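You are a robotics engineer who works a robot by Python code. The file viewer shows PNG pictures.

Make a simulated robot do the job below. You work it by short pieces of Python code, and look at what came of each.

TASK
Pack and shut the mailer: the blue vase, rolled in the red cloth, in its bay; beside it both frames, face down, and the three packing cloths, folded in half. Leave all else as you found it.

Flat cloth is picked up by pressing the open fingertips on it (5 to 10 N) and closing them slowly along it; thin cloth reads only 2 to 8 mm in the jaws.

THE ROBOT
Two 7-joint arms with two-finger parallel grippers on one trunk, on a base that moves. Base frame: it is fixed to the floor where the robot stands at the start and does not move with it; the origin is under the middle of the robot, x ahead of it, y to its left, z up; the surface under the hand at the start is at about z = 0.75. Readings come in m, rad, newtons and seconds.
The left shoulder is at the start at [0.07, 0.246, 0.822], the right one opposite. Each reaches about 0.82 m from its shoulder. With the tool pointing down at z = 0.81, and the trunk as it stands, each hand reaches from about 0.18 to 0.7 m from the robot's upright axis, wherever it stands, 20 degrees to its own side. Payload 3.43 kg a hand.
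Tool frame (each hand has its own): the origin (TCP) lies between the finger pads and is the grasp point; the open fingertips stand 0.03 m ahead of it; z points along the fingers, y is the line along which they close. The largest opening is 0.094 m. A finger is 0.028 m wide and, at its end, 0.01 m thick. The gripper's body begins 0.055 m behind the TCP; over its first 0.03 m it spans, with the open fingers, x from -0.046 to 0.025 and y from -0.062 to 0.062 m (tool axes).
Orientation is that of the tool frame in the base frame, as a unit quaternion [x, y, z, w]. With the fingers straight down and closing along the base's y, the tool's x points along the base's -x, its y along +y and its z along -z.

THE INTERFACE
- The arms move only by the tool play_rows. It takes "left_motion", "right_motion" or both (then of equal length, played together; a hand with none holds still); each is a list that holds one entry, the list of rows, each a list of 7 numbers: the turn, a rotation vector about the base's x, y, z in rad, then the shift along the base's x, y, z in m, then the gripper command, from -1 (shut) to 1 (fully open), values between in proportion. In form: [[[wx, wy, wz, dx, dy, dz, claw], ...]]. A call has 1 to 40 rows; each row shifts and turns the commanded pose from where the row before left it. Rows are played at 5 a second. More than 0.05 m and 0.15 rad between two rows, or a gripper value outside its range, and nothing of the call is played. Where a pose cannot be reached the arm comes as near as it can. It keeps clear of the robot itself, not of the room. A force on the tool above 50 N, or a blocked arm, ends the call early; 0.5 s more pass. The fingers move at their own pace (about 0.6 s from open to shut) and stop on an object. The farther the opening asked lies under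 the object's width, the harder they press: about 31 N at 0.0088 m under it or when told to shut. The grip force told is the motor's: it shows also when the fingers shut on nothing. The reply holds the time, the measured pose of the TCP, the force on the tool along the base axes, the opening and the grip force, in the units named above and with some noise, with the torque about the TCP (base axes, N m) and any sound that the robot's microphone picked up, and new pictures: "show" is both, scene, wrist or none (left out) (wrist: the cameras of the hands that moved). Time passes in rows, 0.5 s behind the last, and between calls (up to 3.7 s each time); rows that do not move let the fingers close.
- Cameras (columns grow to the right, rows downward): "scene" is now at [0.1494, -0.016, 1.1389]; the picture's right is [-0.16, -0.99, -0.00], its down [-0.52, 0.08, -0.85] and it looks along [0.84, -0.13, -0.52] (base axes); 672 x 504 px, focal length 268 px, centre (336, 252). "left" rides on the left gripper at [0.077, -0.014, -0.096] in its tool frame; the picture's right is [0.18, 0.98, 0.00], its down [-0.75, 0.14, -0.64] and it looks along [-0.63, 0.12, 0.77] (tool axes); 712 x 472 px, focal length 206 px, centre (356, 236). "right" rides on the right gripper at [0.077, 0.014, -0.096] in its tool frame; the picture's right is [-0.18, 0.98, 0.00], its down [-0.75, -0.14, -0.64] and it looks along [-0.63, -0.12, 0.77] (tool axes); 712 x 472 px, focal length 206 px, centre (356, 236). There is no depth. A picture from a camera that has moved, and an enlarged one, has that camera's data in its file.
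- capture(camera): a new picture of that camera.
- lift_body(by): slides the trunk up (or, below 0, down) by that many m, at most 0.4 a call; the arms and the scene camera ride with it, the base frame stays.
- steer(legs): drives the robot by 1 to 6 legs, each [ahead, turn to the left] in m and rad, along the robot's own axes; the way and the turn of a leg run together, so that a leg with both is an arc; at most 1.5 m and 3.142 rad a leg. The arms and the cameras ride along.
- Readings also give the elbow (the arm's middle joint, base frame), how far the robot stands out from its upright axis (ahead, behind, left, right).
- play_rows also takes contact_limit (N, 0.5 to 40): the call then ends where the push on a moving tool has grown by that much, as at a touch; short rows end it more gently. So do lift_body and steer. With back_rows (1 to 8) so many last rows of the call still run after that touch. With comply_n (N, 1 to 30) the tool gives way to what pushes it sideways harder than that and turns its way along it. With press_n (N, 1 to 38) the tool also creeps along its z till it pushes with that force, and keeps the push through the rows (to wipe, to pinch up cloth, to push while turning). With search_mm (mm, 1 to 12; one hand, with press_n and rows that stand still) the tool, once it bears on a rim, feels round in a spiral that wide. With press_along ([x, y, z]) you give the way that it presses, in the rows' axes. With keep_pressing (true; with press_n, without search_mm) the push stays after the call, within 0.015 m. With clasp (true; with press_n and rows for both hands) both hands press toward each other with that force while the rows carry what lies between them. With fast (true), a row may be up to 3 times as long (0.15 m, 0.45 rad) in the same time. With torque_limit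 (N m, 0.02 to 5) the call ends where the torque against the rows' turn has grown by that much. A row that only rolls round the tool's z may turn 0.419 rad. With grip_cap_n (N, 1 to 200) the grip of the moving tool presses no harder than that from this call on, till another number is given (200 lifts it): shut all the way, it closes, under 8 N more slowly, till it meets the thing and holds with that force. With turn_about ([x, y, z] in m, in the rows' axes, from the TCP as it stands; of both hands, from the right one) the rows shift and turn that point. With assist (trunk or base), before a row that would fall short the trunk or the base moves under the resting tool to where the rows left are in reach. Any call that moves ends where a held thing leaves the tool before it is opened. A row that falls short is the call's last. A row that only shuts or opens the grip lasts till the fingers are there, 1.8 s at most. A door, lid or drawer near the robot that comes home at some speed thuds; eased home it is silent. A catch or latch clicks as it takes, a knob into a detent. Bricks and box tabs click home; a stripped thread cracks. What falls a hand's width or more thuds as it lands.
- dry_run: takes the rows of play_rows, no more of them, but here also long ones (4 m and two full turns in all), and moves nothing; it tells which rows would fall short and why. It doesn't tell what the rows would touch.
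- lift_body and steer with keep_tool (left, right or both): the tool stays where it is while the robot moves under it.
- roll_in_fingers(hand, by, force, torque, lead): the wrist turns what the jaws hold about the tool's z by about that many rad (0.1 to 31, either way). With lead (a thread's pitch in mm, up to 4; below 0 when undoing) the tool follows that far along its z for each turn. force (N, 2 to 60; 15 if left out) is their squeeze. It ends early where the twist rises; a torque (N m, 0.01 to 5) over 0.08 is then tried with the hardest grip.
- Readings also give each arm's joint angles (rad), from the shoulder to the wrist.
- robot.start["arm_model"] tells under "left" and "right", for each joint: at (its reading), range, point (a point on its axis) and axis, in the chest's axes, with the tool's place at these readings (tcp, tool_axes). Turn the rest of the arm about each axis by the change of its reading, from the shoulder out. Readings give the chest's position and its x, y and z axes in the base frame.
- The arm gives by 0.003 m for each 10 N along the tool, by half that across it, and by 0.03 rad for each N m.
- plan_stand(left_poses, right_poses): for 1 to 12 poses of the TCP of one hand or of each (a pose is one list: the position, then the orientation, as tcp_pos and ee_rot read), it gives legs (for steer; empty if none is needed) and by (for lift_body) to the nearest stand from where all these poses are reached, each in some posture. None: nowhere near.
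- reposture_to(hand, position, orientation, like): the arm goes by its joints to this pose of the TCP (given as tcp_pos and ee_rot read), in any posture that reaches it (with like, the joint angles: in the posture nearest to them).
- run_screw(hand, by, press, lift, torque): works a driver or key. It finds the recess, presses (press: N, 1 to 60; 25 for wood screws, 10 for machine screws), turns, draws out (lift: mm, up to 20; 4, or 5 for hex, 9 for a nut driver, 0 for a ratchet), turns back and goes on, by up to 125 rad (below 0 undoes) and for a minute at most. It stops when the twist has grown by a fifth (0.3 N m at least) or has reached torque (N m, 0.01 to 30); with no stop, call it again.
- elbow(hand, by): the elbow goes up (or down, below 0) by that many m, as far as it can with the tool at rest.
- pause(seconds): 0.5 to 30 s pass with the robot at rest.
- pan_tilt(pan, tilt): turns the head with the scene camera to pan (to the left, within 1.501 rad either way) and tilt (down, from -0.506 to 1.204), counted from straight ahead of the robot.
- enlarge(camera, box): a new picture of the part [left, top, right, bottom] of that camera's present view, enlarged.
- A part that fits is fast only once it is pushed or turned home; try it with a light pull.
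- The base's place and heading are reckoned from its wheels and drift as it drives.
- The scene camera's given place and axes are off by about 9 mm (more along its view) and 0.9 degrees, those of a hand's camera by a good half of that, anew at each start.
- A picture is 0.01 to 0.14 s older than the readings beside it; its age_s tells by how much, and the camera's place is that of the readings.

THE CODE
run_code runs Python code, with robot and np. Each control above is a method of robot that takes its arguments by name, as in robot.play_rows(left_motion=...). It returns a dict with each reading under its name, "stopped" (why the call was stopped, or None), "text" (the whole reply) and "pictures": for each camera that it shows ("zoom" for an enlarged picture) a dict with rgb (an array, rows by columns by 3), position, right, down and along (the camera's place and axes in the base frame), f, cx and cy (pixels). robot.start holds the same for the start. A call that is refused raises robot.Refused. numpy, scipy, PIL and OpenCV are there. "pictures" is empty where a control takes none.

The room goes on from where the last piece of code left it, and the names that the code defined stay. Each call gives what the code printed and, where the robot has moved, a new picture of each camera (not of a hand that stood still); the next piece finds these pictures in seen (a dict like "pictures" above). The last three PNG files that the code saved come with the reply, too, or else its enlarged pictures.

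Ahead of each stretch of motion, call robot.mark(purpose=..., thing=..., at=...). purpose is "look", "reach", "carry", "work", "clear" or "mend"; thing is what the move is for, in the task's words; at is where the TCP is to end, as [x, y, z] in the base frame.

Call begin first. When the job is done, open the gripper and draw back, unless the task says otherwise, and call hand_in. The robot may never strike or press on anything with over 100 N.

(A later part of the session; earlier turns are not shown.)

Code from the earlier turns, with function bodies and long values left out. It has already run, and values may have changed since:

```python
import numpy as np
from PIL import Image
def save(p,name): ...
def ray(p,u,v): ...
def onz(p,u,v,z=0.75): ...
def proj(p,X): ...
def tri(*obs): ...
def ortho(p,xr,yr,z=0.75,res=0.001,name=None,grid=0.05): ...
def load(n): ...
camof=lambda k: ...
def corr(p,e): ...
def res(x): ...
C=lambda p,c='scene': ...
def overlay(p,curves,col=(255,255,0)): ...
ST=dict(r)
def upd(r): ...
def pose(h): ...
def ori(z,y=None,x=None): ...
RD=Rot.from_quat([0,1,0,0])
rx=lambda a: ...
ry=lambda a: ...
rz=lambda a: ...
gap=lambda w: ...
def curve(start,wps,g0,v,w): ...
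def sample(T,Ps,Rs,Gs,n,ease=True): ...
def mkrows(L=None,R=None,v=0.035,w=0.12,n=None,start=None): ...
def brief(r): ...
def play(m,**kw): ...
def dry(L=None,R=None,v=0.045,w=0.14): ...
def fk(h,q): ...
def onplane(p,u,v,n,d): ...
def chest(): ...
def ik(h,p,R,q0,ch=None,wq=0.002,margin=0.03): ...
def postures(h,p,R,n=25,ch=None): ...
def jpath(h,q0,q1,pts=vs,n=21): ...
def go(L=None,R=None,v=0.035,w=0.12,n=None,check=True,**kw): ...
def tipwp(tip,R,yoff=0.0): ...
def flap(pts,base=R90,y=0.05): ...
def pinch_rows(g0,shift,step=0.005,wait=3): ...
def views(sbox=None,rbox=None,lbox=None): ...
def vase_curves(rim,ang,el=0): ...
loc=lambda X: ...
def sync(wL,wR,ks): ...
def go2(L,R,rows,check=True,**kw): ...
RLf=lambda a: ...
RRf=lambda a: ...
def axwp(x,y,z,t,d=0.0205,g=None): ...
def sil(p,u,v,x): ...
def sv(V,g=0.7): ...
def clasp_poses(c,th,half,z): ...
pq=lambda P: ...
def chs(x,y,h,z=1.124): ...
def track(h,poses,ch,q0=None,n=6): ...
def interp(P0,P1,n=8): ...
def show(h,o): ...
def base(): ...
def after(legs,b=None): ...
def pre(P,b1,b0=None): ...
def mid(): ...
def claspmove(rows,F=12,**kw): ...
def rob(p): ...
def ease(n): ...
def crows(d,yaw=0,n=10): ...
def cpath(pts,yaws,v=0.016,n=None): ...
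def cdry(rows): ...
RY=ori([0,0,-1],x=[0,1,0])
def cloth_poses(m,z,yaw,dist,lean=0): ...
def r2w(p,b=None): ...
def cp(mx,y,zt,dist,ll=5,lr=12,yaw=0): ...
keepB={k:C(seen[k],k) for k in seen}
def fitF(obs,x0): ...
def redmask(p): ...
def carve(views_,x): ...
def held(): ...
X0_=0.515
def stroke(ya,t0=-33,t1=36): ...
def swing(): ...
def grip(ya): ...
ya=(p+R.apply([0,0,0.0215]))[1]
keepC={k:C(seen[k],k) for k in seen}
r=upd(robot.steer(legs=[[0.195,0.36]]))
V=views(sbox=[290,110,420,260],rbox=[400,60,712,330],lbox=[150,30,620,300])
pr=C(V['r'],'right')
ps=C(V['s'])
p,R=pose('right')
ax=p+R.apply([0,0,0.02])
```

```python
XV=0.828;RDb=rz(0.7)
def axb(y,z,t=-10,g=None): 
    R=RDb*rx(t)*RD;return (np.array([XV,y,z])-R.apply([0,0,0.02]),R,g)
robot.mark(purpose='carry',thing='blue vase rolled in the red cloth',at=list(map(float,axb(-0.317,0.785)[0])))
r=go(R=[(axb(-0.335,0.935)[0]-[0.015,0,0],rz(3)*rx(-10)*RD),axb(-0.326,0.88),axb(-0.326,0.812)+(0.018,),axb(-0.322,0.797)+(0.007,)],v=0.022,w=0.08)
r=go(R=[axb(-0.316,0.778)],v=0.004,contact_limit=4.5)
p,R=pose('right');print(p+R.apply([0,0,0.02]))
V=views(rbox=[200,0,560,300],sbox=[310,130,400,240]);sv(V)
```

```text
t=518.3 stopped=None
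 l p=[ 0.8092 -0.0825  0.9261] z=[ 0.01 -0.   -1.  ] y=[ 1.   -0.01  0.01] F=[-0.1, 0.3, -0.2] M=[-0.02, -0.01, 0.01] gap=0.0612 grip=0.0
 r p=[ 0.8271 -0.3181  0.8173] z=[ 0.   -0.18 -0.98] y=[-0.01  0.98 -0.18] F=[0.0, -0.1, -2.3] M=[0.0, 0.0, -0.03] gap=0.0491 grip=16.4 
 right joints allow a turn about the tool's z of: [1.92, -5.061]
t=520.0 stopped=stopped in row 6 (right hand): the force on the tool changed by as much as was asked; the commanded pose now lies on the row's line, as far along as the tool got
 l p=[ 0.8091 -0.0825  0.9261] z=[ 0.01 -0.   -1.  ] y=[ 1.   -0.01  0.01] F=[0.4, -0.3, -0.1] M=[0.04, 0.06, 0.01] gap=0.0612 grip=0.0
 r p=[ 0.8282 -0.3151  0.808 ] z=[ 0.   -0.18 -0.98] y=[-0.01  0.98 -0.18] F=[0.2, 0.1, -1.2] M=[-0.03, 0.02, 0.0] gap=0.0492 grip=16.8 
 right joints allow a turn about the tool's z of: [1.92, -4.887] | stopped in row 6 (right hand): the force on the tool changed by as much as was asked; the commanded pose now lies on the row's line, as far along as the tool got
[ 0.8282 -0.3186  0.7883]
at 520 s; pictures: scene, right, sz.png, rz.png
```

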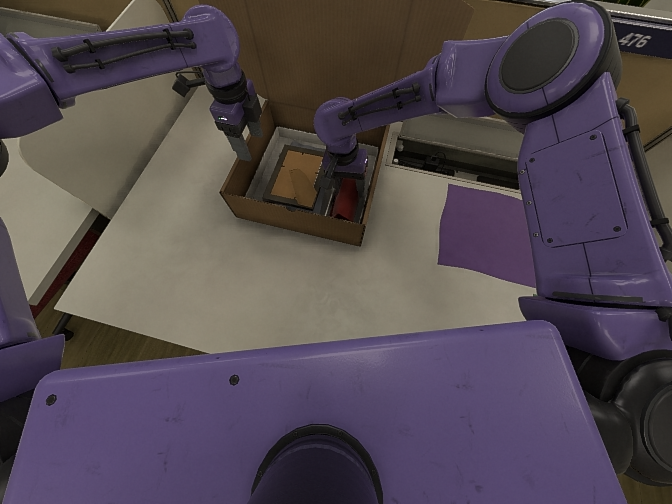

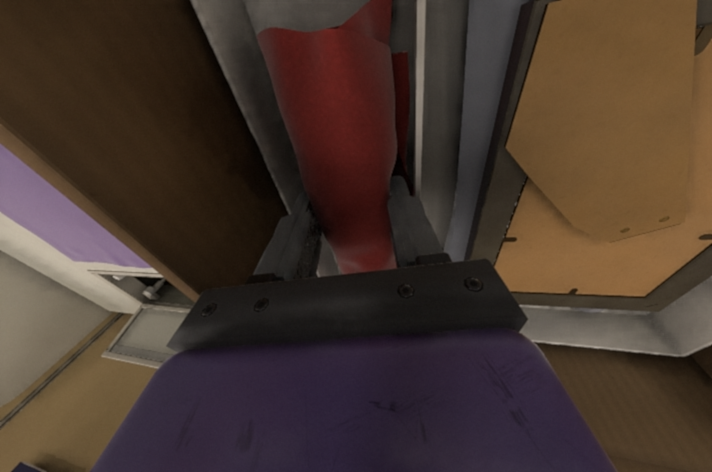

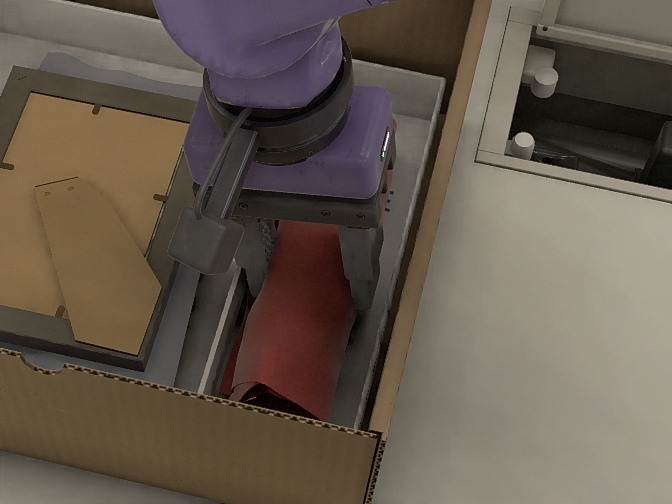

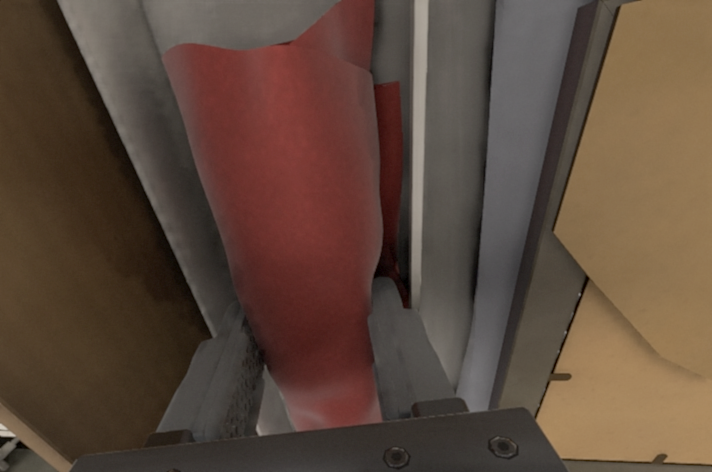

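```python
robot.mark(purpose='clear',thing='blue vase rolled in the red cloth',at=[0.82,-0.30,0.925])
r=play({'right_motion':[[[0,0,0,0,0,0,gap(0.058)]]*2]})
p,R=pose('right')
r=go(R=[(p-R.apply([0,0,0.045]),R,gap(0.060),0.015),(p-R.apply([0,0,0.118]),R,gap(0.05))],v=0.03)
V=views(sbox=[310,130,400,240],rbox=[200,0,560,300]);sv(V)
sc=keepC['scene']
print('green',[onz(sc,u,v,0.751).round(3) for u,v in((440,178),(525,171),(566,270),(467,278))])
print('purple',[onz(sc,u,v,0.751).round(3) for u,v in((442,110),(461,173))],[onz(keepB['scene'],u,v,0.751).round(3) for u,v in((449,186),(560,211),(566,299),(439,267))])
print('partition foot',[onz(sc,u,v,0.75).round(3) for u,v in((481,65),(541,190))],'desk corner',onz(sc,576,274,0.75))
for uv in((545,190),(560,180),(610,140),(625,110),(560,20)): print(onplane(sc,*uv,np.array([0,1,0]),-1.085).round(3))
Image.fromarray(ortho(sc,(0.33,1.0),(-1.15,-0.5),z=0.75,res=0.001,grid=0.05)).save('a.png')
```

```text
t=520.8 stopped=None
 l p=[ 0.809  -0.0824  0.9262] z=[ 0.01 -0.   -1.  ] y=[ 1.   -0.01  0.01] F=[0.0, -0.4, -0.3] M=[0.05, -0.01, 0.02] gap=0.0612 grip=0.0
 r p=[ 0.8284 -0.315   0.8079] z=[ 0.   -0.18 -0.98] y=[-0.01  0.98 -0.18] F=[-0.2, 0.0, 0.1] M=[-0.01, -0.02, 0.0] gap=0.0581 grip=0.0 
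 right joints allow a turn about the tool's z of: [1.92, -4.887]
t=522.7 stopped=None
 l p=[ 0.8091 -0.0825  0.9262] z=[ 0.01 -0.   -1.  ] y=[ 1.   -0.01  0.01] F=[-0.1, 0.5, -0.3] M=[-0.07, 0.0, 0.02] gap=0.0612 grip=0.1
 r p=[ 0.8283 -0.2942  0.9238] z=[ 0.   -0.17 -0.99] y=[-0.01  0.99 -0.17] F=[-0.1, -0.4, -0.2] M=[0.06, -0.01, 0.0] gap=0.0515 grip=0.1 
 right joints allow a turn about the tool's z of: [1.745, -5.585]
green [array([ 0.676, -0.81 ,  0.751]), array([ 0.676, -1.062,  0.751]), array([ 0.374, -1.051,  0.751]), array([ 0.379, -0.801,  0.751])]
purple [array([ 0.938, -0.884,  0.751]), array([ 0.687, -0.875,  0.751])] [array([ 0.943, -0.576,  0.751]), array([ 0.941, -0.875,  0.751]), array([ 0.693, -0.876,  0.751]), array([ 0.695, -0.576,  0.751])]
partition foot [array([ 1.143, -1.08 ,  0.75 ]), array([ 0.608, -1.084,  0.75 ])] desk corner [ 0.3615 -1.0723  0.75  ]
[ 0.601 -1.085  0.76 ]
[ 0.596 -1.085  0.81 ]
[ 0.596 -1.085  0.945]
[ 0.627 -1.085  0.993]
[ 0.933 -1.085  0.991]
at 523 s; pictures: scene, right, sz.png, rz.png, a.png
```

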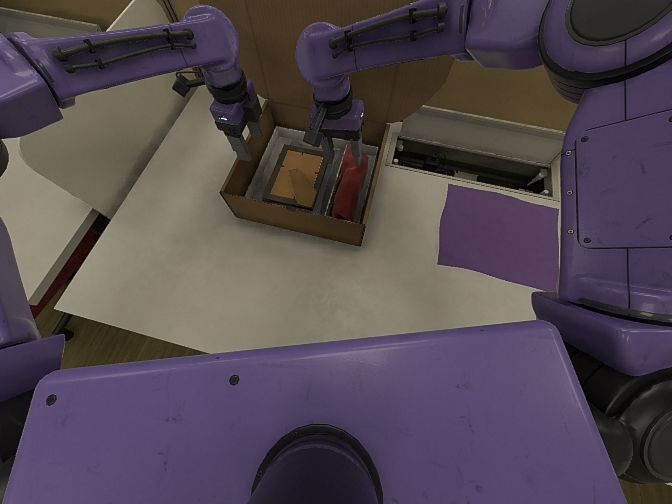

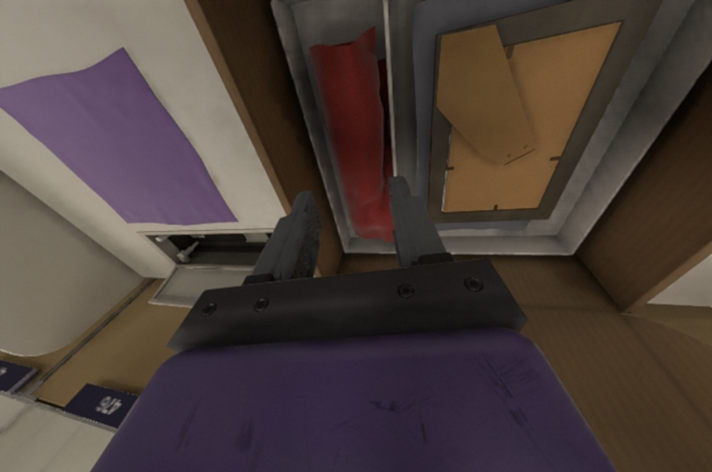

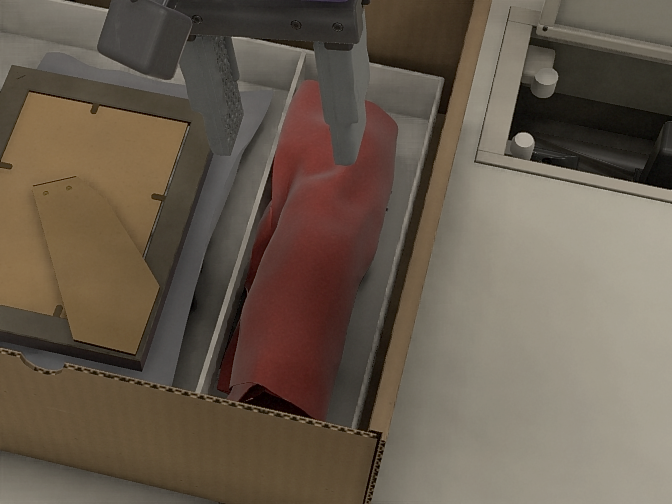

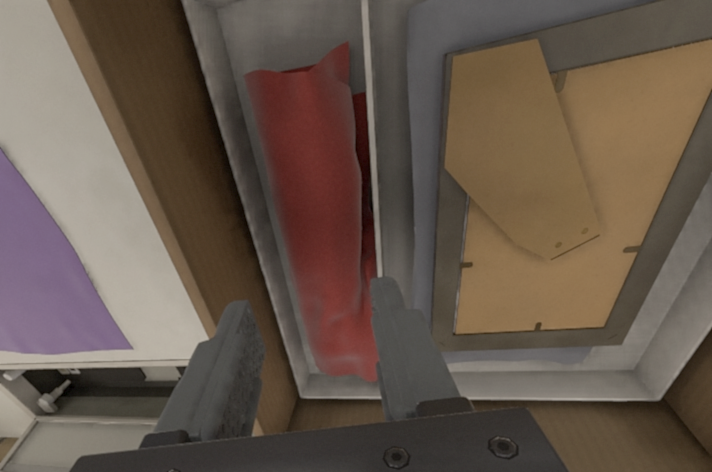

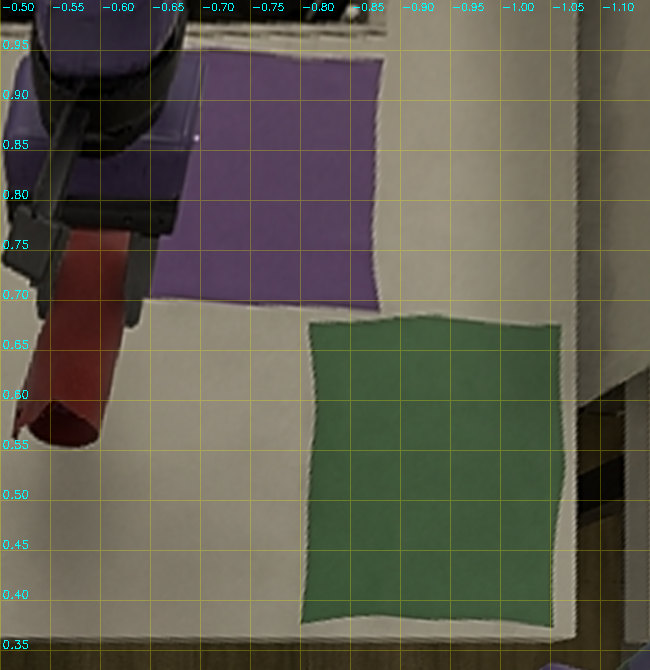

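```python
dh=np.radians(-49)-base()[2];legs=[[0.0,float(dh)]];bA=after(legs);hd=np.degrees(base()[2])
Rq_=rz(hd+49)*RY;g=gap(0.032)
Lq=(np.r_[r2w([0.42,-0.05]),0.925],Rq_,g);Rq=(np.r_[r2w([0.535,-0.205]),0.925],Rq_,g);print(Lq[0],Rq[0])
robot.mark(purpose='reach',thing='green packing cloth',at=[0.525,-1.038,0.783])
r=go(L=[Lq],R=[Rq],v=0.035,w=0.13)
r=upd(robot.steer(legs=legs));brief(r);print(base(),ST['left_joint angles'],ST['right_joint angles'])
```

```text
[ 0.7105 -0.3118  0.925 ] [ 0.872  -0.4175  0.925 ]
t=525.5 stopped=None
 l p=[ 0.7103 -0.3118  0.9251] z=[ 0.  0. -1.] y=[0.35 0.94 0.  ] F=[-1.3, -3.0, -0.2] M=[0.4, -0.3, -0.01] gap=0.0335 grip=0.0
 r p=[ 0.8718 -0.418   0.9247] z=[ 0. -0. -1.] y=[ 0.35  0.94 -0.  ] F=[-0.6, -0.4, 1.5] M=[0.05, -0.08, 0.04] gap=0.0324 grip=0.1 
 left joints allow a turn about the tool's z of: [4.887, -1.222] | right joints allow a turn about the tool's z of: [2.094, -5.236]
t=529.3 stopped=None
 l p=[ 0.5301 -0.763   0.9251] z=[ 0. -0. -1.] y=[ 1.   -0.02  0.  ] F=[-3.5, 0.4, -0.4] M=[-0.17, -0.52, -0.03] gap=0.0335 grip=0.0
 r p=[ 0.4852 -0.9506  0.9251] z=[-0.  0. -1.] y=[ 1.   -0.02 -0.  ] F=[-1.2, 0.4, 1.2] M=[-0.07, -0.16, 0.03] gap=0.0324 grip=0.0 
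 
[ 0.301  -0.4088 -0.869 ] [2.264, -0.047, 0.897, 1.696, -0.494, -1.117, 0.819] [2.3, 0.459, 0.536, 1.663, -0.536, -1.173, 1.674]
at 529 s; pictures: scene, right, left
```

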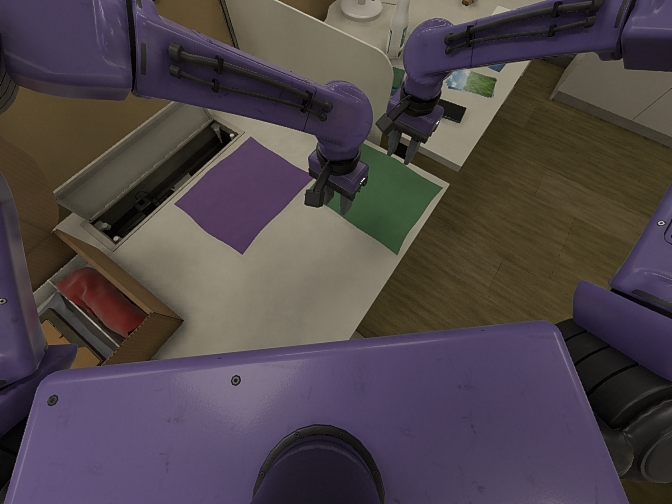

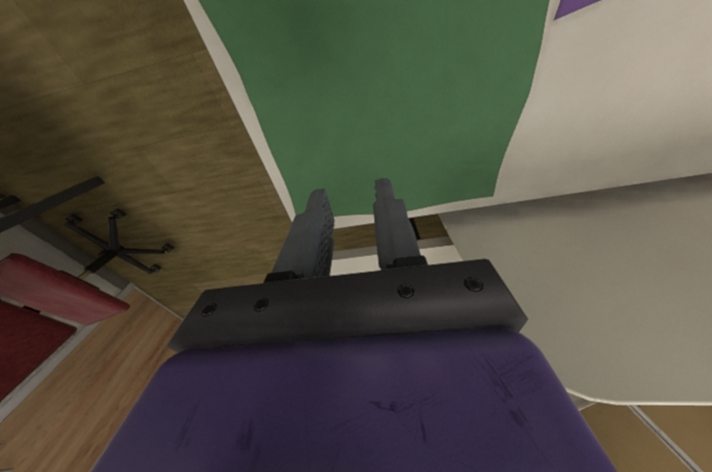

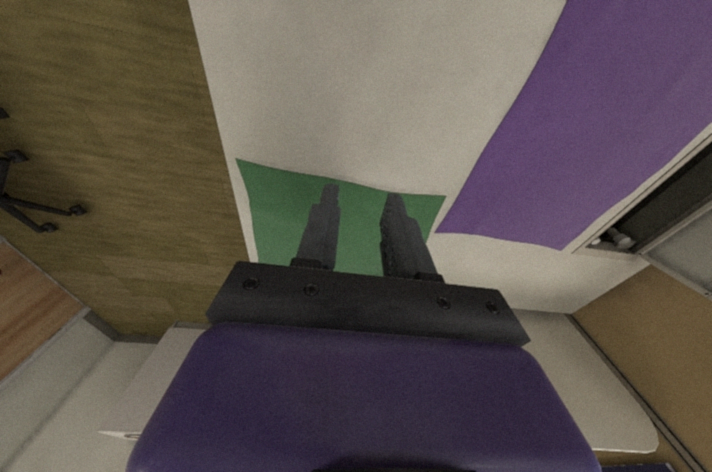

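```python
pr=C(seen['right'],'right');pl=C(seen['left'],'left');sc=C(seen['scene'])
print('L',onz(pl,236,158,0.75),onz(pl,446,196,0.75),'mid',onz(pl,355,183,0.75),'R',onz(pr,494,195,0.75),onz(pr,296,213,0.75),'mid',onz(pr,355,214,0.75),onz(pr,420,206,0.75))
print('scene',onz(sc,398,254,0.751),onz(sc,443,187,0.751),'partition',onz(pr,441,214,0.75))
print('purple',[onz(sc,u,v,0.751).round(3) for u,v in((175,204),(251,136),(242,255))],onz(pl,434,232,0.75),onz(pl,561,250,0.75))
ims=[ortho(p_,(0.33,0.72),(-1.11,-0.76),z=0.75,res=0.0008,grid=0.05) for p_ in(pl,pr,sc)]
Image.fromarray((np.clip((np.hstack(ims)/255.)**0.7,0,1)*255).astype(np.uint8)).save('a.png')
```

```text
L [ 0.3739 -0.8025  0.75  ] [ 0.6725 -0.8129  0.75  ] mid [ 0.5345 -0.8133  0.75  ] R [ 0.6665 -1.0623  0.75  ] [ 0.3683 -1.0347  0.75  ] mid [ 0.4594 -1.0549  0.75  ] [ 0.5601 -1.0601  0.75  ]
scene [ 0.3707 -0.805   0.751 ] [ 0.3664 -1.0545  0.751 ] partition [ 0.5924 -1.0816  0.75  ]
purple [array([ 0.939, -0.589,  0.751]), array([ 0.932, -0.889,  0.751]), array([ 0.691, -0.581,  0.751])] [ 0.6821 -0.8814  0.75  ] [ 0.9318 -0.8859  0.75  ]
at 529 s; pictures: a.png
```

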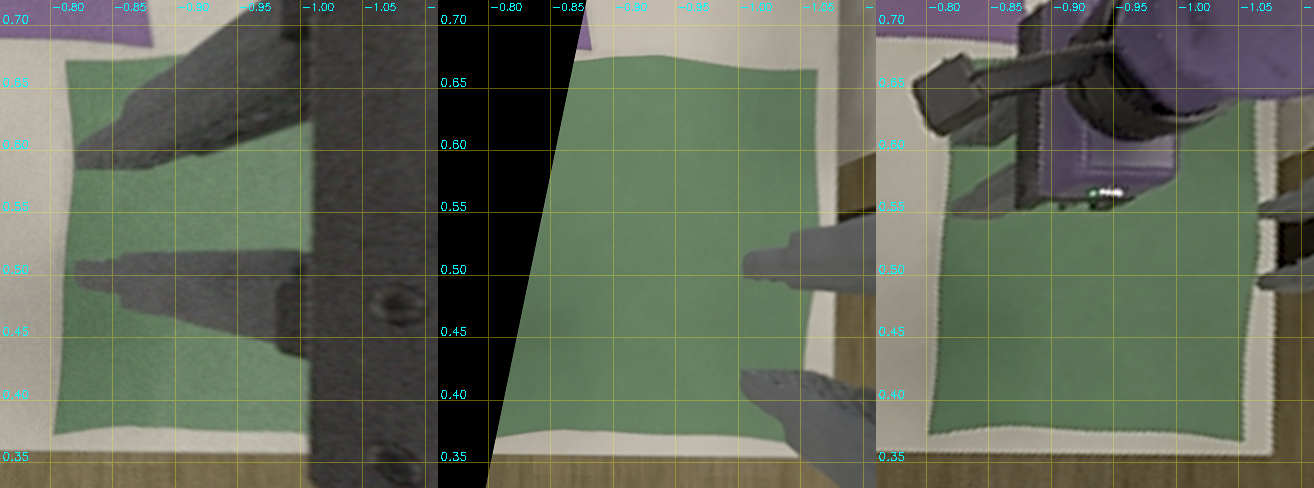

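```python
RYg=rz(-1.6)*RY
aL=np.array([0.5225,-0.837]);aR=np.array([0.517,-1.037])
robot.mark(purpose='reach',thing='green packing cloth',at=[0.517,-1.037,0.782])
r=go(L=[(np.r_[aL+[0,0.008],0.83],RYg),(np.r_[aL,0.795],RYg)],R=[(np.r_[aR+[-0.003,0.008],0.83],RYg),(np.r_[aR,0.795],RYg)],v=0.03)
r=go(L=[(np.r_[aL,0.778],RYg)],R=[(np.r_[aR,0.778],RYg)],v=0.004,contact_limit=3.5,grip_cap_n=200)
if pose('left')[0][2]<0.786:
    robot.mark(purpose='work',thing='green packing cloth',at=[0.517,-1.037,0.782])
    rows=pinch_rows(0.032,[0,0,0],wait=3)
    r=play({'left_motion':[rows],'right_motion':[rows]},press_n=6.5,press_along=[0,0,-1])
V=views(rbox=[190,60,490,280],lbox=[200,100,520,280]);sv(V)
```

```text
t=531.3 stopped=None
 l p=[ 0.522  -0.8366  0.795 ] z=[ 0.  0. -1.] y=[ 1.   -0.02  0.  ] F=[-3.2, -0.1, 0.2] M=[-0.11, -0.47, 0.0] gap=0.0335 grip=0.0
 r p=[ 0.517  -1.0363  0.795 ] z=[ 0.  0. -1.] y=[ 1.   -0.03  0.  ] F=[-1.4, 0.5, 1.2] M=[-0.07, -0.18, 0.05] gap=0.0324 grip=0.1 
 left joints allow a turn about the tool's z of: [4.014, -0.873] | right joints allow a turn about the tool's z of: [2.094, -4.712]
t=533.1 stopped=stopped in row 6 (left hand): the force on the tool changed by as much as was asked; the commanded pose now lies on the row's line, as far along as the tool got
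 l p=[ 0.5224 -0.8372  0.7822] z=[ 0.  0. -1.] y=[ 1.   -0.03  0.  ] F=[-0.1, 0.2, 0.8] M=[0.02, -0.05, 0.01] gap=0.0305 grip=0.1
 r p=[ 0.517  -1.0369  0.7823] z=[-0. -0. -1.] y=[ 1.   -0.03  0.  ] F=[0.0, -0.1, 0.0] M=[0.04, -0.01, -0.02] gap=0.0226 grip=0.1 
 left joints allow a turn about the tool's z of: [4.014, -0.873] | right joints allow a turn about the tool's z of: [2.094, -4.712] | stopped in row 6 (left hand): the force on the tool changed by as much as was asked; the commanded pose now lies on the row's line, as far along as the tool got
t=535.6 stopped=None
 l p=[ 0.5227 -0.8369  0.782 ] z=[-0.   -0.01 -1.  ] y=[ 1.   -0.03 -0.  ] F=[0.7, -0.9, 5.6] M=[0.05, -0.04, -0.02] gap=0.0023 grip=30.9
 r p=[ 0.5175 -1.037   0.7815] z=[ 0.   -0.01 -1.  ] y=[ 1.   -0.03  0.  ] F=[-0.1, 0.2, 7.2] M=[0.04, 0.05, -0.01] gap=0.0022 grip=31.3 
 left joints allow a turn about the tool's z of: [4.014, -0.873] | right joints allow a turn about the tool's z of: [2.094, -4.712]
at 536 s; pictures: scene, right, left, rz.png, lz.png
```

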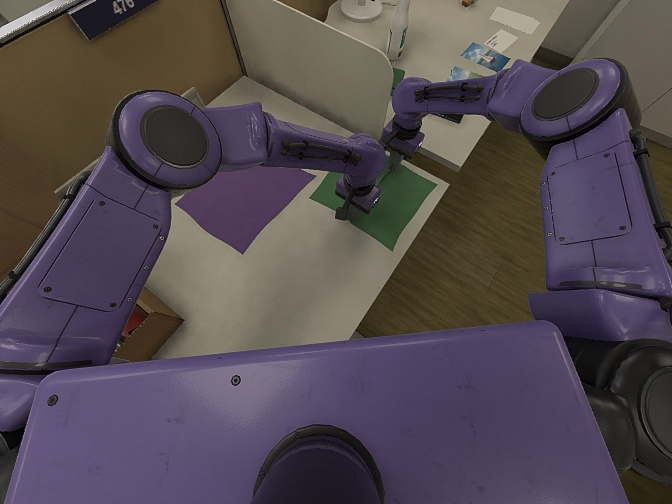

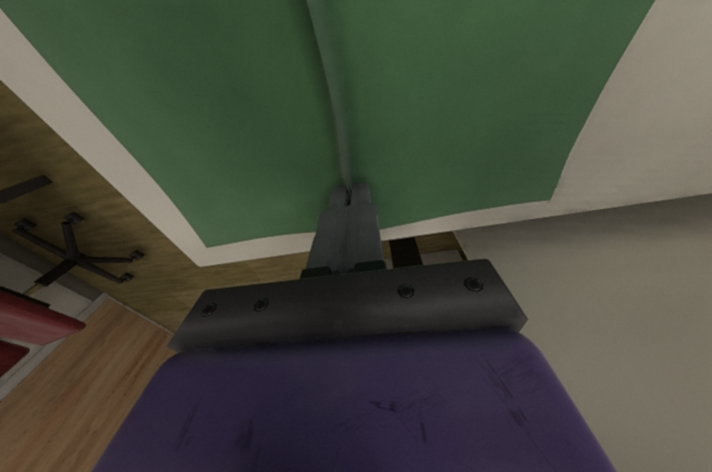

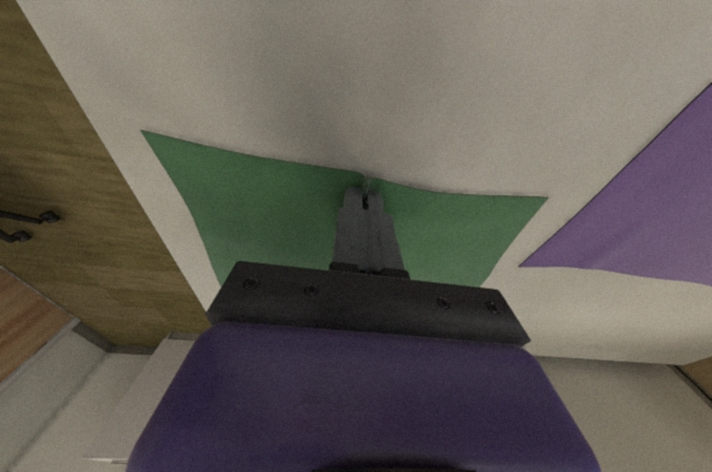

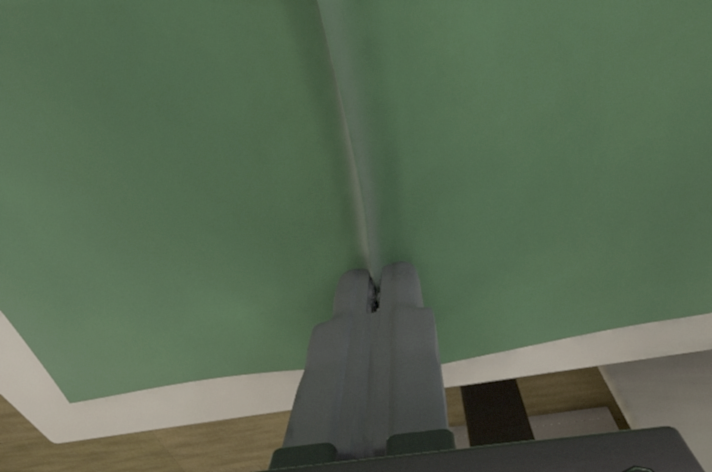

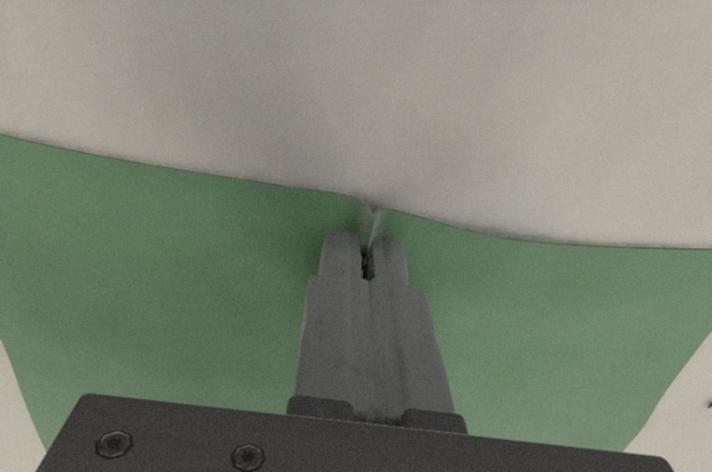

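```python
(pL,RL),(pR,RR)=pose('left'),pose('right');DG=0.2025;hd=np.degrees(base()[2])
Lc,Rc=cloth_poses(r2w([0.42,-0.13]),1.06,hd-46,DG,8);print(Lc[0],Rc[0])
robot.mark(purpose='carry',thing='green packing cloth',at=[0.94,-0.24,0.825])
r=go2([(pL+[0,0.003,0.05],RL),(pL+[-0.005,0.025,0.15],RL),Lc],[(pR+[0,0.001,0.05],RR),(pR+[-0.005,0.0225,0.15],RR),Rc],[3,4,7])
ok=r['left_finger_gap']>0.001 and r['right_finger_gap']>0.001
if ok:
    r=upd(robot.steer(legs=[[0.008,float(np.radians(45)-base()[2])]]));brief(r);print(base())
```

```text
[ 0.4835 -0.7086  1.0597] [ 0.4631 -0.9101  1.0597]
t=539.3 stopped=None
 l p=[ 0.4838 -0.7094  1.0566] z=[-0.02 -0.13 -0.99] y=[ 1.  -0.1 -0. ] F=[-0.2, -2.4, -0.5] M=[0.04, 0.01, 0.01] gap=0.0023 grip=31.2
 r p=[ 0.4622 -0.9102  1.0561] z=[-0.01 -0.13 -0.99] y=[ 1.  -0.1 -0. ] F=[-0.1, 1.9, 0.3] M=[0.1, -0.03, 0.04] gap=0.0022 grip=30.6 
 left joints allow a turn about the tool's z of: [5.061, -2.618] | right joints allow a turn about the tool's z of: [1.92, -5.934]
t=543.9 stopped=None
 l p=[ 0.5867 -0.1969  1.056 ] z=[ 0.14  0.   -0.99] y=[0. 1. 0.] F=[1.8, 0.1, -0.3] M=[0.01, -0.01, -0.05] gap=0.0023 grip=31.2
 r p=[ 0.7892 -0.1984  1.0558] z=[ 0.13  0.   -0.99] y=[-0.  1. -0.] F=[-1.5, 0.1, 0.2] M=[-0.02, 0.1, -0.02] gap=0.0022 grip=30.8 
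 
[ 0.3079 -0.4093  0.804 ]
at 544 s; pictures: scene, right, left
```

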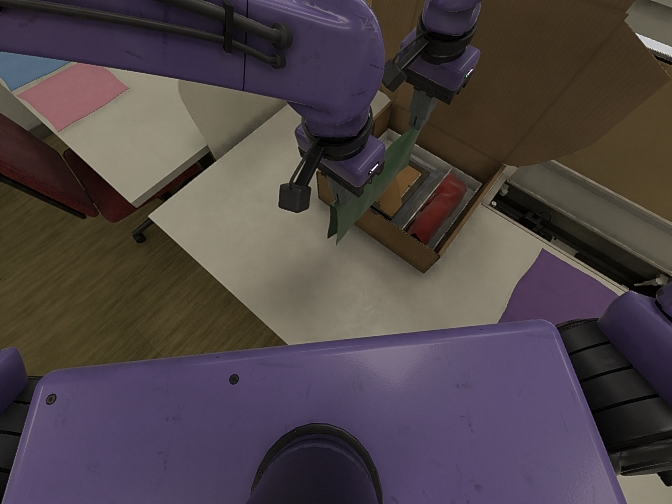

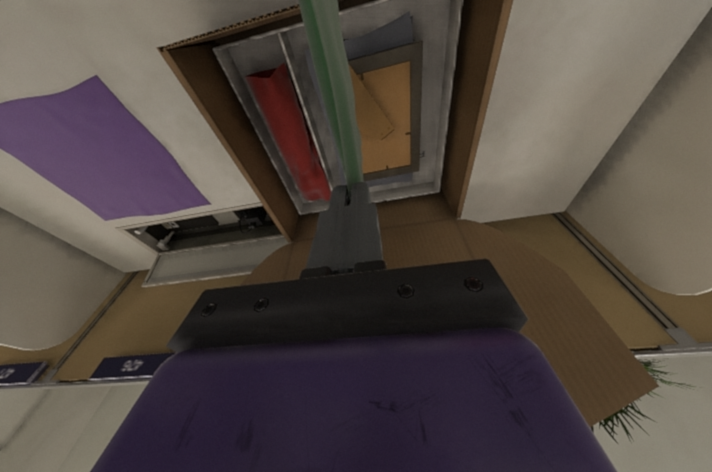

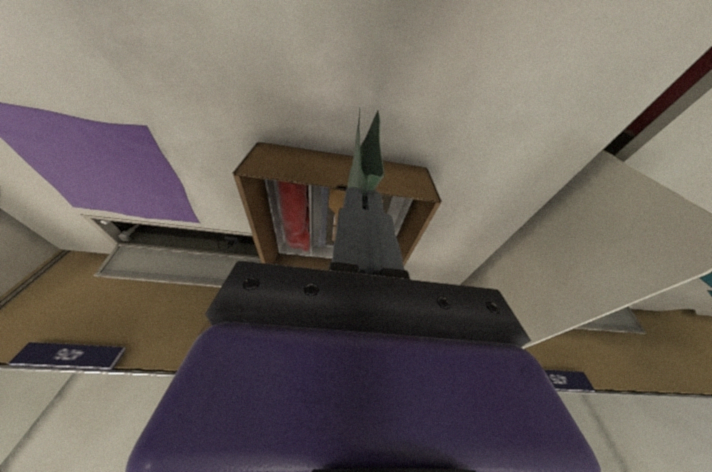

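```python
pr=C(seen['right'],'right');pl=C(seen['left'],'left');sc=C(seen['scene'])
BL=onz(pr,441,193,0.787);BR=onz(pr,300,215,0.787);FR=onz(pr,213,49,0.787);DV=onz(pr,279,32,0.787)
print(BL,BR,FR,DV,'frame',onz(pr,422,41,0.783),onz(pr,419,171,0.783))
print('corners',tri((pl,359,108),(sc,336,245)),tri((pl,378,110),(sc,327,238)))
MX=(BL[0]+BR[0]+FR[0]+DV[0])/4;YO=(BL[1]+DV[1])/2+0.164;yawb=np.degrees(np.arctan2(BR[1]-FR[1],BR[0]-FR[0]));print(MX,YO,yawb)
DG=0.2014
pts=[(0.775,-0.165,1.03),(0.835,-0.105,1.015),(MX,-0.078,0.965),(MX,-0.071,0.925),(MX,-0.101,0.906),(MX,-0.17,0.845),(MX,-0.21,0.814),(MX,-0.236,0.798)]
W=[cp(x,y+YO,z,DG,yaw=yawb) for x,y,z in pts]
go2([w[0] for w in W],[w[1] for w in W],[4,3,3,2,3,5,3,3],check='only')
```

```text
[ 0.9874 -0.0497  0.787 ] [ 0.9888 -0.3609  0.787 ] [ 0.7018 -0.3638  0.787 ] [ 0.7024 -0.2747  0.787 ] frame [ 0.7426 -0.1008  0.783 ] [ 0.9291 -0.0965  0.783 ]
corners (array([ 0.5674, -0.2012,  0.8799]), [0.0008918643656990761, 0.0008918643656992362]) (array([ 0.5627, -0.1811,  0.8922]), [0.00047598665201025326, 0.00047598665201048057])
0.8451275952664162 0.0018266447360813787 0.5672688880328788
every row is in reach
at 545 s; pictures: scene
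```

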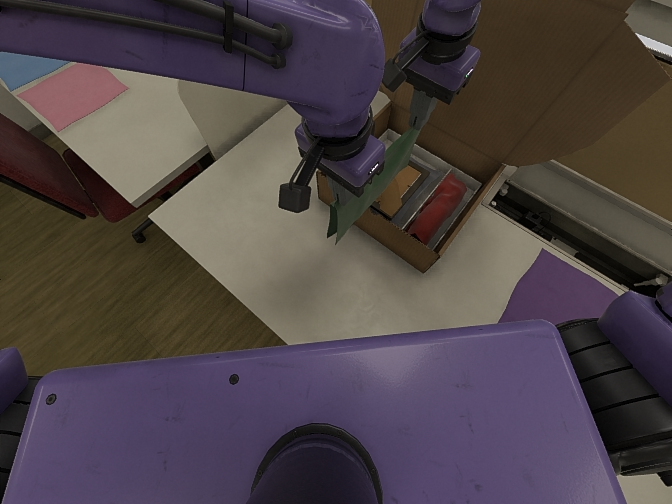

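```python
robot.mark(purpose='carry',thing='green packing cloth, folded in half',at=list(map(float,W[-1][1][0])))
r=go2([w[0] for w in W],[w[1] for w in W],[4,3,3,2,3,5,3,3],check=False)
V=views(sbox=[330,110,520,290],rbox=[250,0,700,300]);sv(V)
```

```text
t=550.6 stopped=None
 l p=[ 0.742  -0.2353  0.8282] z=[ 0.09  0.01 -1.  ] y=[-0.    1.    0.01] F=[0.7, 0.5, 0.1] M=[-0.05, -0.03, -0.05] gap=0.0023 grip=31.2
 r p=[ 0.9393 -0.2336  0.827 ] z=[ 0.21  0.   -0.98] y=[-0.01  1.    0.  ] F=[-0.3, 0.1, 0.2] M=[-0.02, 0.12, -0.01] gap=0.0022 grip=30.8 
 left joints allow a turn about the tool's z of: [4.014, -0.698] | right joints allow a turn about the tool's z of: [2.618, -4.887]
at 551 s; pictures: scene, right, left, sz.png, rz.png
```

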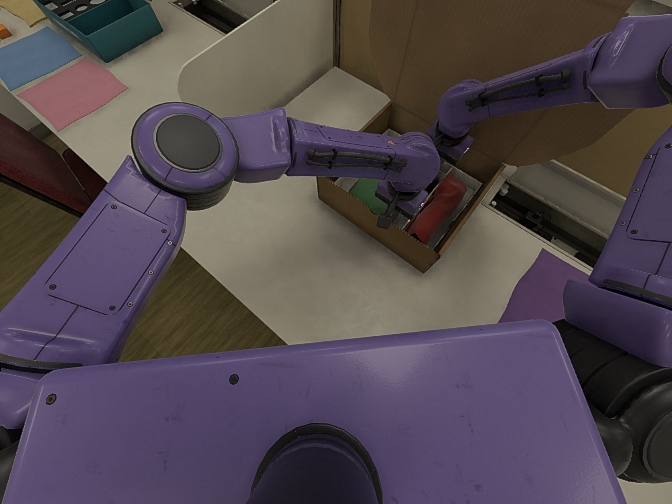

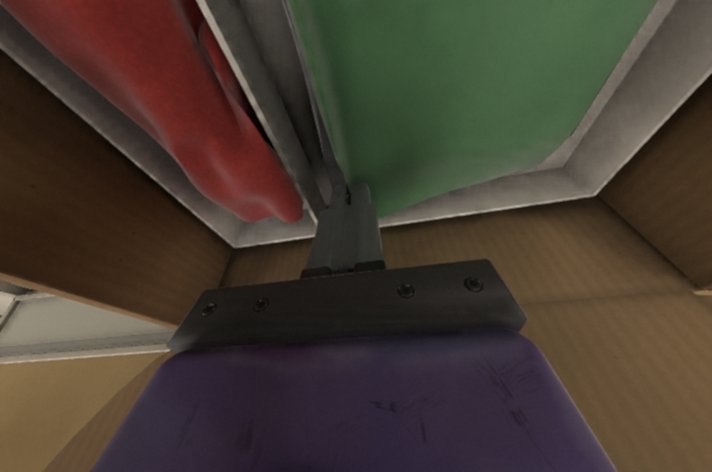

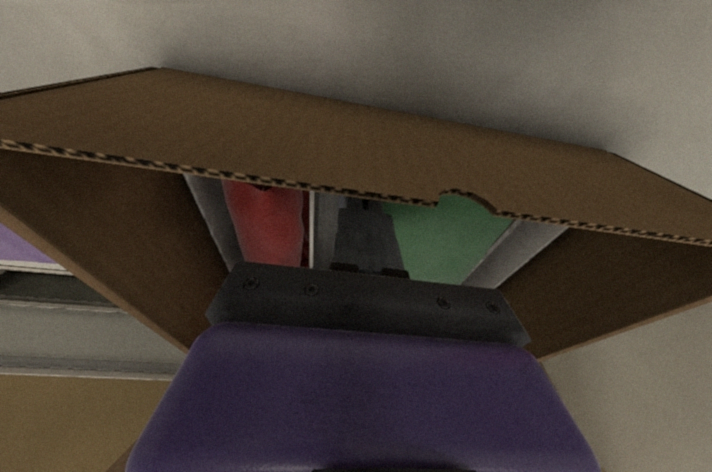

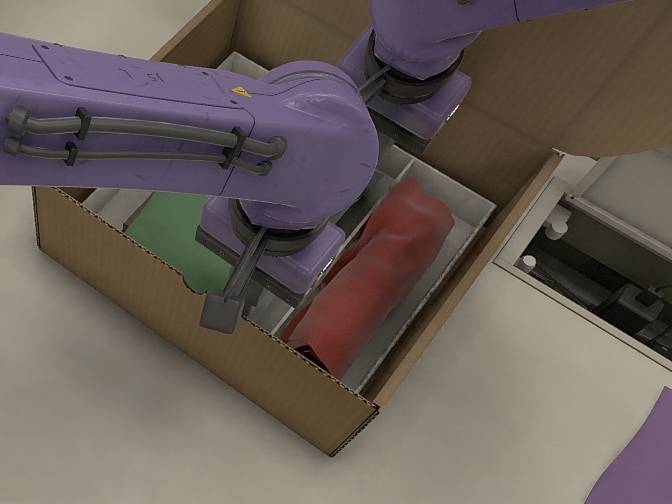

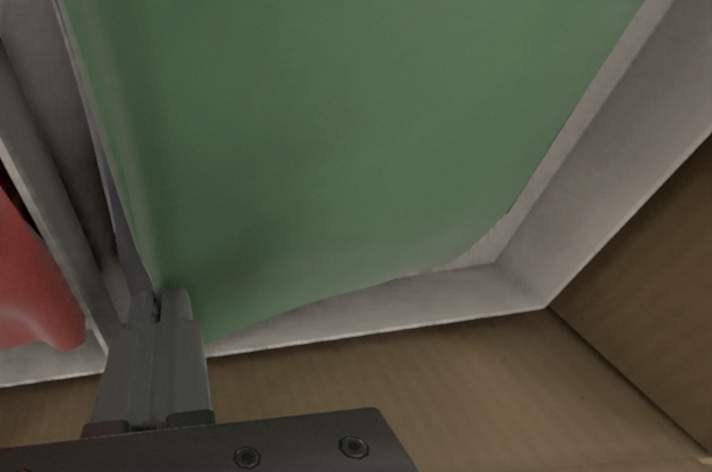

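```python
robot.mark(purpose='clear',thing='green packing cloth',at=[0.91,-0.235,0.935])
g=gap(0.018)
r=play({h+'_motion':[[[0,0,0,0,0,0,g]]*2] for h in('left','right')})
(pL,RL),(pR,RR)=pose('left'),pose('right')
r=go2([(pL+[0,-0.002,0.03],RL,gap(0.022)),(pL+[-0.012,0.015,0.11],RL,gap(0.032))],[(pR+[-0.004,-0.002,0.03],RR,gap(0.022)),(pR+[-0.035,0.005,0.11],RR,gap(0.032))],[3,4])
a=ortho(C(robot.capture(camera='right')['pictures']['right'],'right'),(0.68,1.01),(-0.30,-0.04),z=0.785,res=0.0006,grid=0.05);b=ortho(C(robot.capture(camera='left')['pictures']['left'],'left'),(0.68,1.01),(-0.30,-0.04),z=0.785,res=0.0006,grid=0.05)
Image.fromarray((np.clip((np.hstack([a,b])/255.)**0.7,0,1)*255).astype(np.uint8)).save('a.png')
V=views(rbox=[250,0,650,270]);sv(V)
```

```text
t=551.6 stopped=None
 l p=[ 0.7422 -0.2354  0.8278] z=[ 0.09  0.   -1.  ] y=[-0.01  1.    0.  ] F=[0.3, -0.2, -0.3] M=[0.02, 0.06, 0.01] gap=0.0183 grip=0.0
 r p=[ 0.9394 -0.2339  0.8268] z=[ 0.21  0.   -0.98] y=[-0.01  1.    0.  ] F=[0.0, 0.1, 0.1] M=[-0.03, 0.0, 0.02] gap=0.0181 grip=0.2 
 left joints allow a turn about the tool's z of: [4.014, -0.698] | right joints allow a turn about the tool's z of: [2.618, -4.887]
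t=553.8 stopped=None
 l p=[ 0.7293 -0.2205  0.938 ] z=[ 0.09  0.   -1.  ] y=[-0.01  1.    0.  ] F=[0.3, -0.1, -0.2] M=[0.04, 0.06, -0.02] gap=0.0323 grip=0.0
 r p=[ 0.905  -0.2286  0.9369] z=[ 0.2   0.   -0.98] y=[-0.01  1.    0.  ] F=[0.3, -0.1, 0.2] M=[-0.01, 0.05, 0.02] gap=0.0322 grip=0.0 
 left joints allow a turn about the tool's z of: [4.363, -1.396] | right joints allow a turn about the tool's z of: [2.269, -5.061]
at 554 s; pictures: scene, right, left, a.png, rz.png
```

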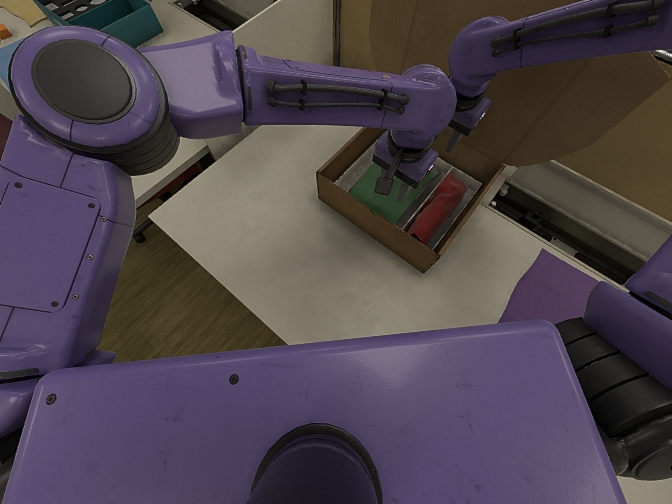

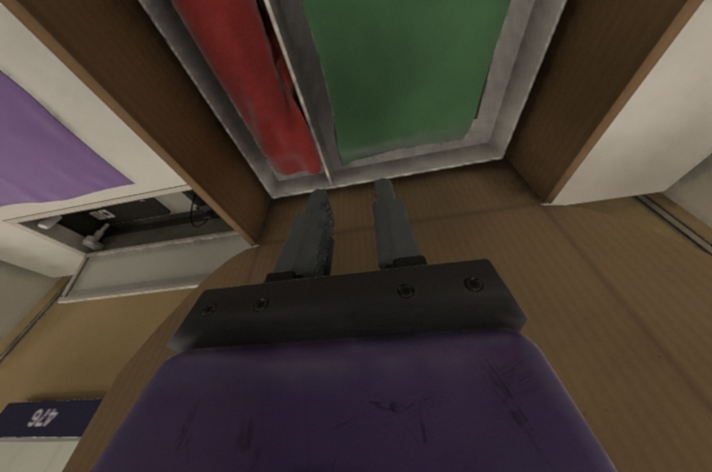

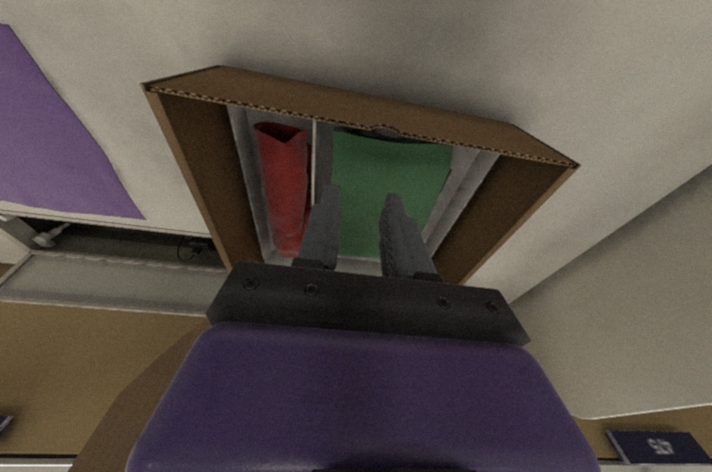

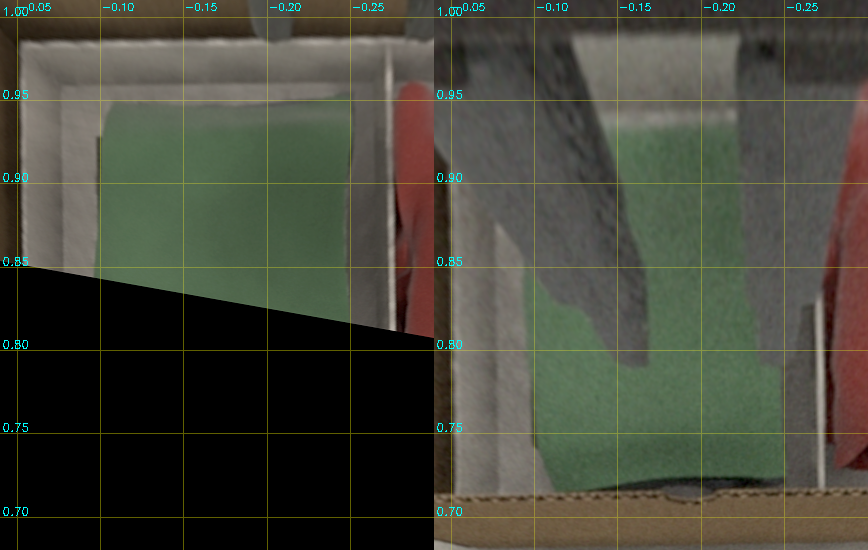

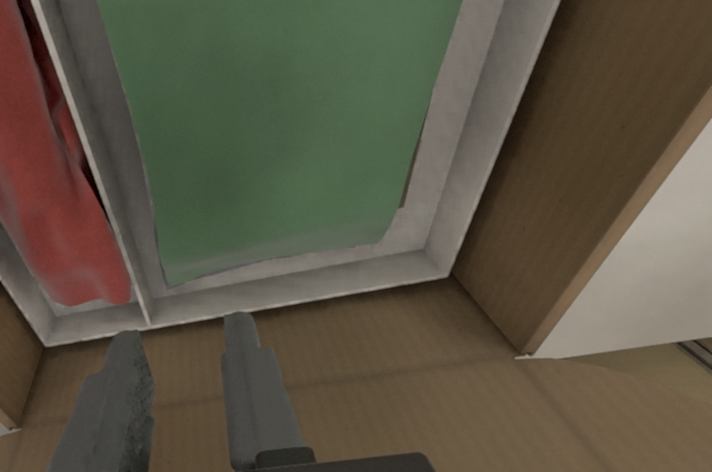

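```python
hd=np.degrees(base()[2]);legs=[[0.0,float(np.radians(-49)-base()[2])]]
RX=ori([0,0,-1],x=[1,0,0]);Rq_=rz(hd+49)*RX;g=gap(0.032)
Lq=(np.r_[r2w([0.51,0.19]),0.925],Rq_,g);Rq=(np.r_[r2w([0.385,0.025]),0.925],Rq_,g);print(Lq[0],Rq[0])
(pL,RL),(pR,RR)=pose('left'),pose('right')
Rm_=rz(-42)*RD
robot.mark(purpose='reach',thing='purple packing cloth',at=[0.717,-0.732,0.783])
r=go2([([0.60,-0.075,0.935],Rm_,g),Lq],[([0.735,-0.19,0.935],Rm_,g),Rq],[7,7])
r=upd(robot.steer(legs=legs));brief(r);print(base(),ST['left_joint angles'],ST['right_joint angles'])
```

```text
[0.5259 0.0894 0.925 ] [ 0.5576 -0.1152  0.925 ]
Traceback (most recent call last):
  File "code203", line 7, in <module>
    r=go2([([0.60,-0.075,0.935],Rm_,g),Lq],[([0.735,-0.19,0.935],Rm_,g),Rq],[7,7])
  File "code82", line 23, in go2
    if 'every row is in reach' not in t: raise RuntimeError(t)
                                         ^^^^^^^^^^^^^^^^^^^^^
RuntimeError: right hand would fall short: row 13, 14 (row 13: the arm would meet the robot's body; short by 0.022 m and 0.087 rad; the last pose is in reach with the trunk moved by 0.1 m; with assist the robot looks for a place from which the rows are in reach)
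at 554 s; pictures: scene
```

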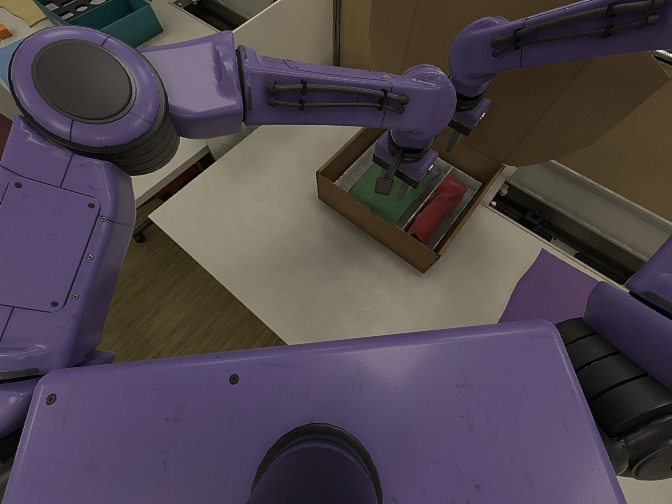

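```python
bA=after(legs)
Lq=(np.r_[r2w([0.52,0.16]),0.925],Rq_,g);Rq=(np.r_[r2w([0.425,-0.025]),0.925],Rq_,g)
Lp_=pre((np.array([0.917,-0.738,0.785]),RX),bA);Rp_=pre((np.array([0.717,-0.732,0.785]),RX),bA);print(Lp_[0],Rp_[0])
go2([([0.60,-0.075,0.935],Rm_,g),Lq,Lp_],[([0.735,-0.19,0.935],Rm_,g),Rq,Rp_],[7,7,7],check='only')
```

```text
[0.5828 0.2259 0.785 ] [0.5941 0.0261 0.785 ]
right hand would fall short: row 14, 15, 16, 17, 18, 19, 20, 21 (row 14: the arm would meet the robot's body; short by 0.008 m and 0.052 rad; another posture of the arm reaches the last pose; with assist the robot looks for a place from which the rows are in reach)
at 554 s; pictures: scene
```

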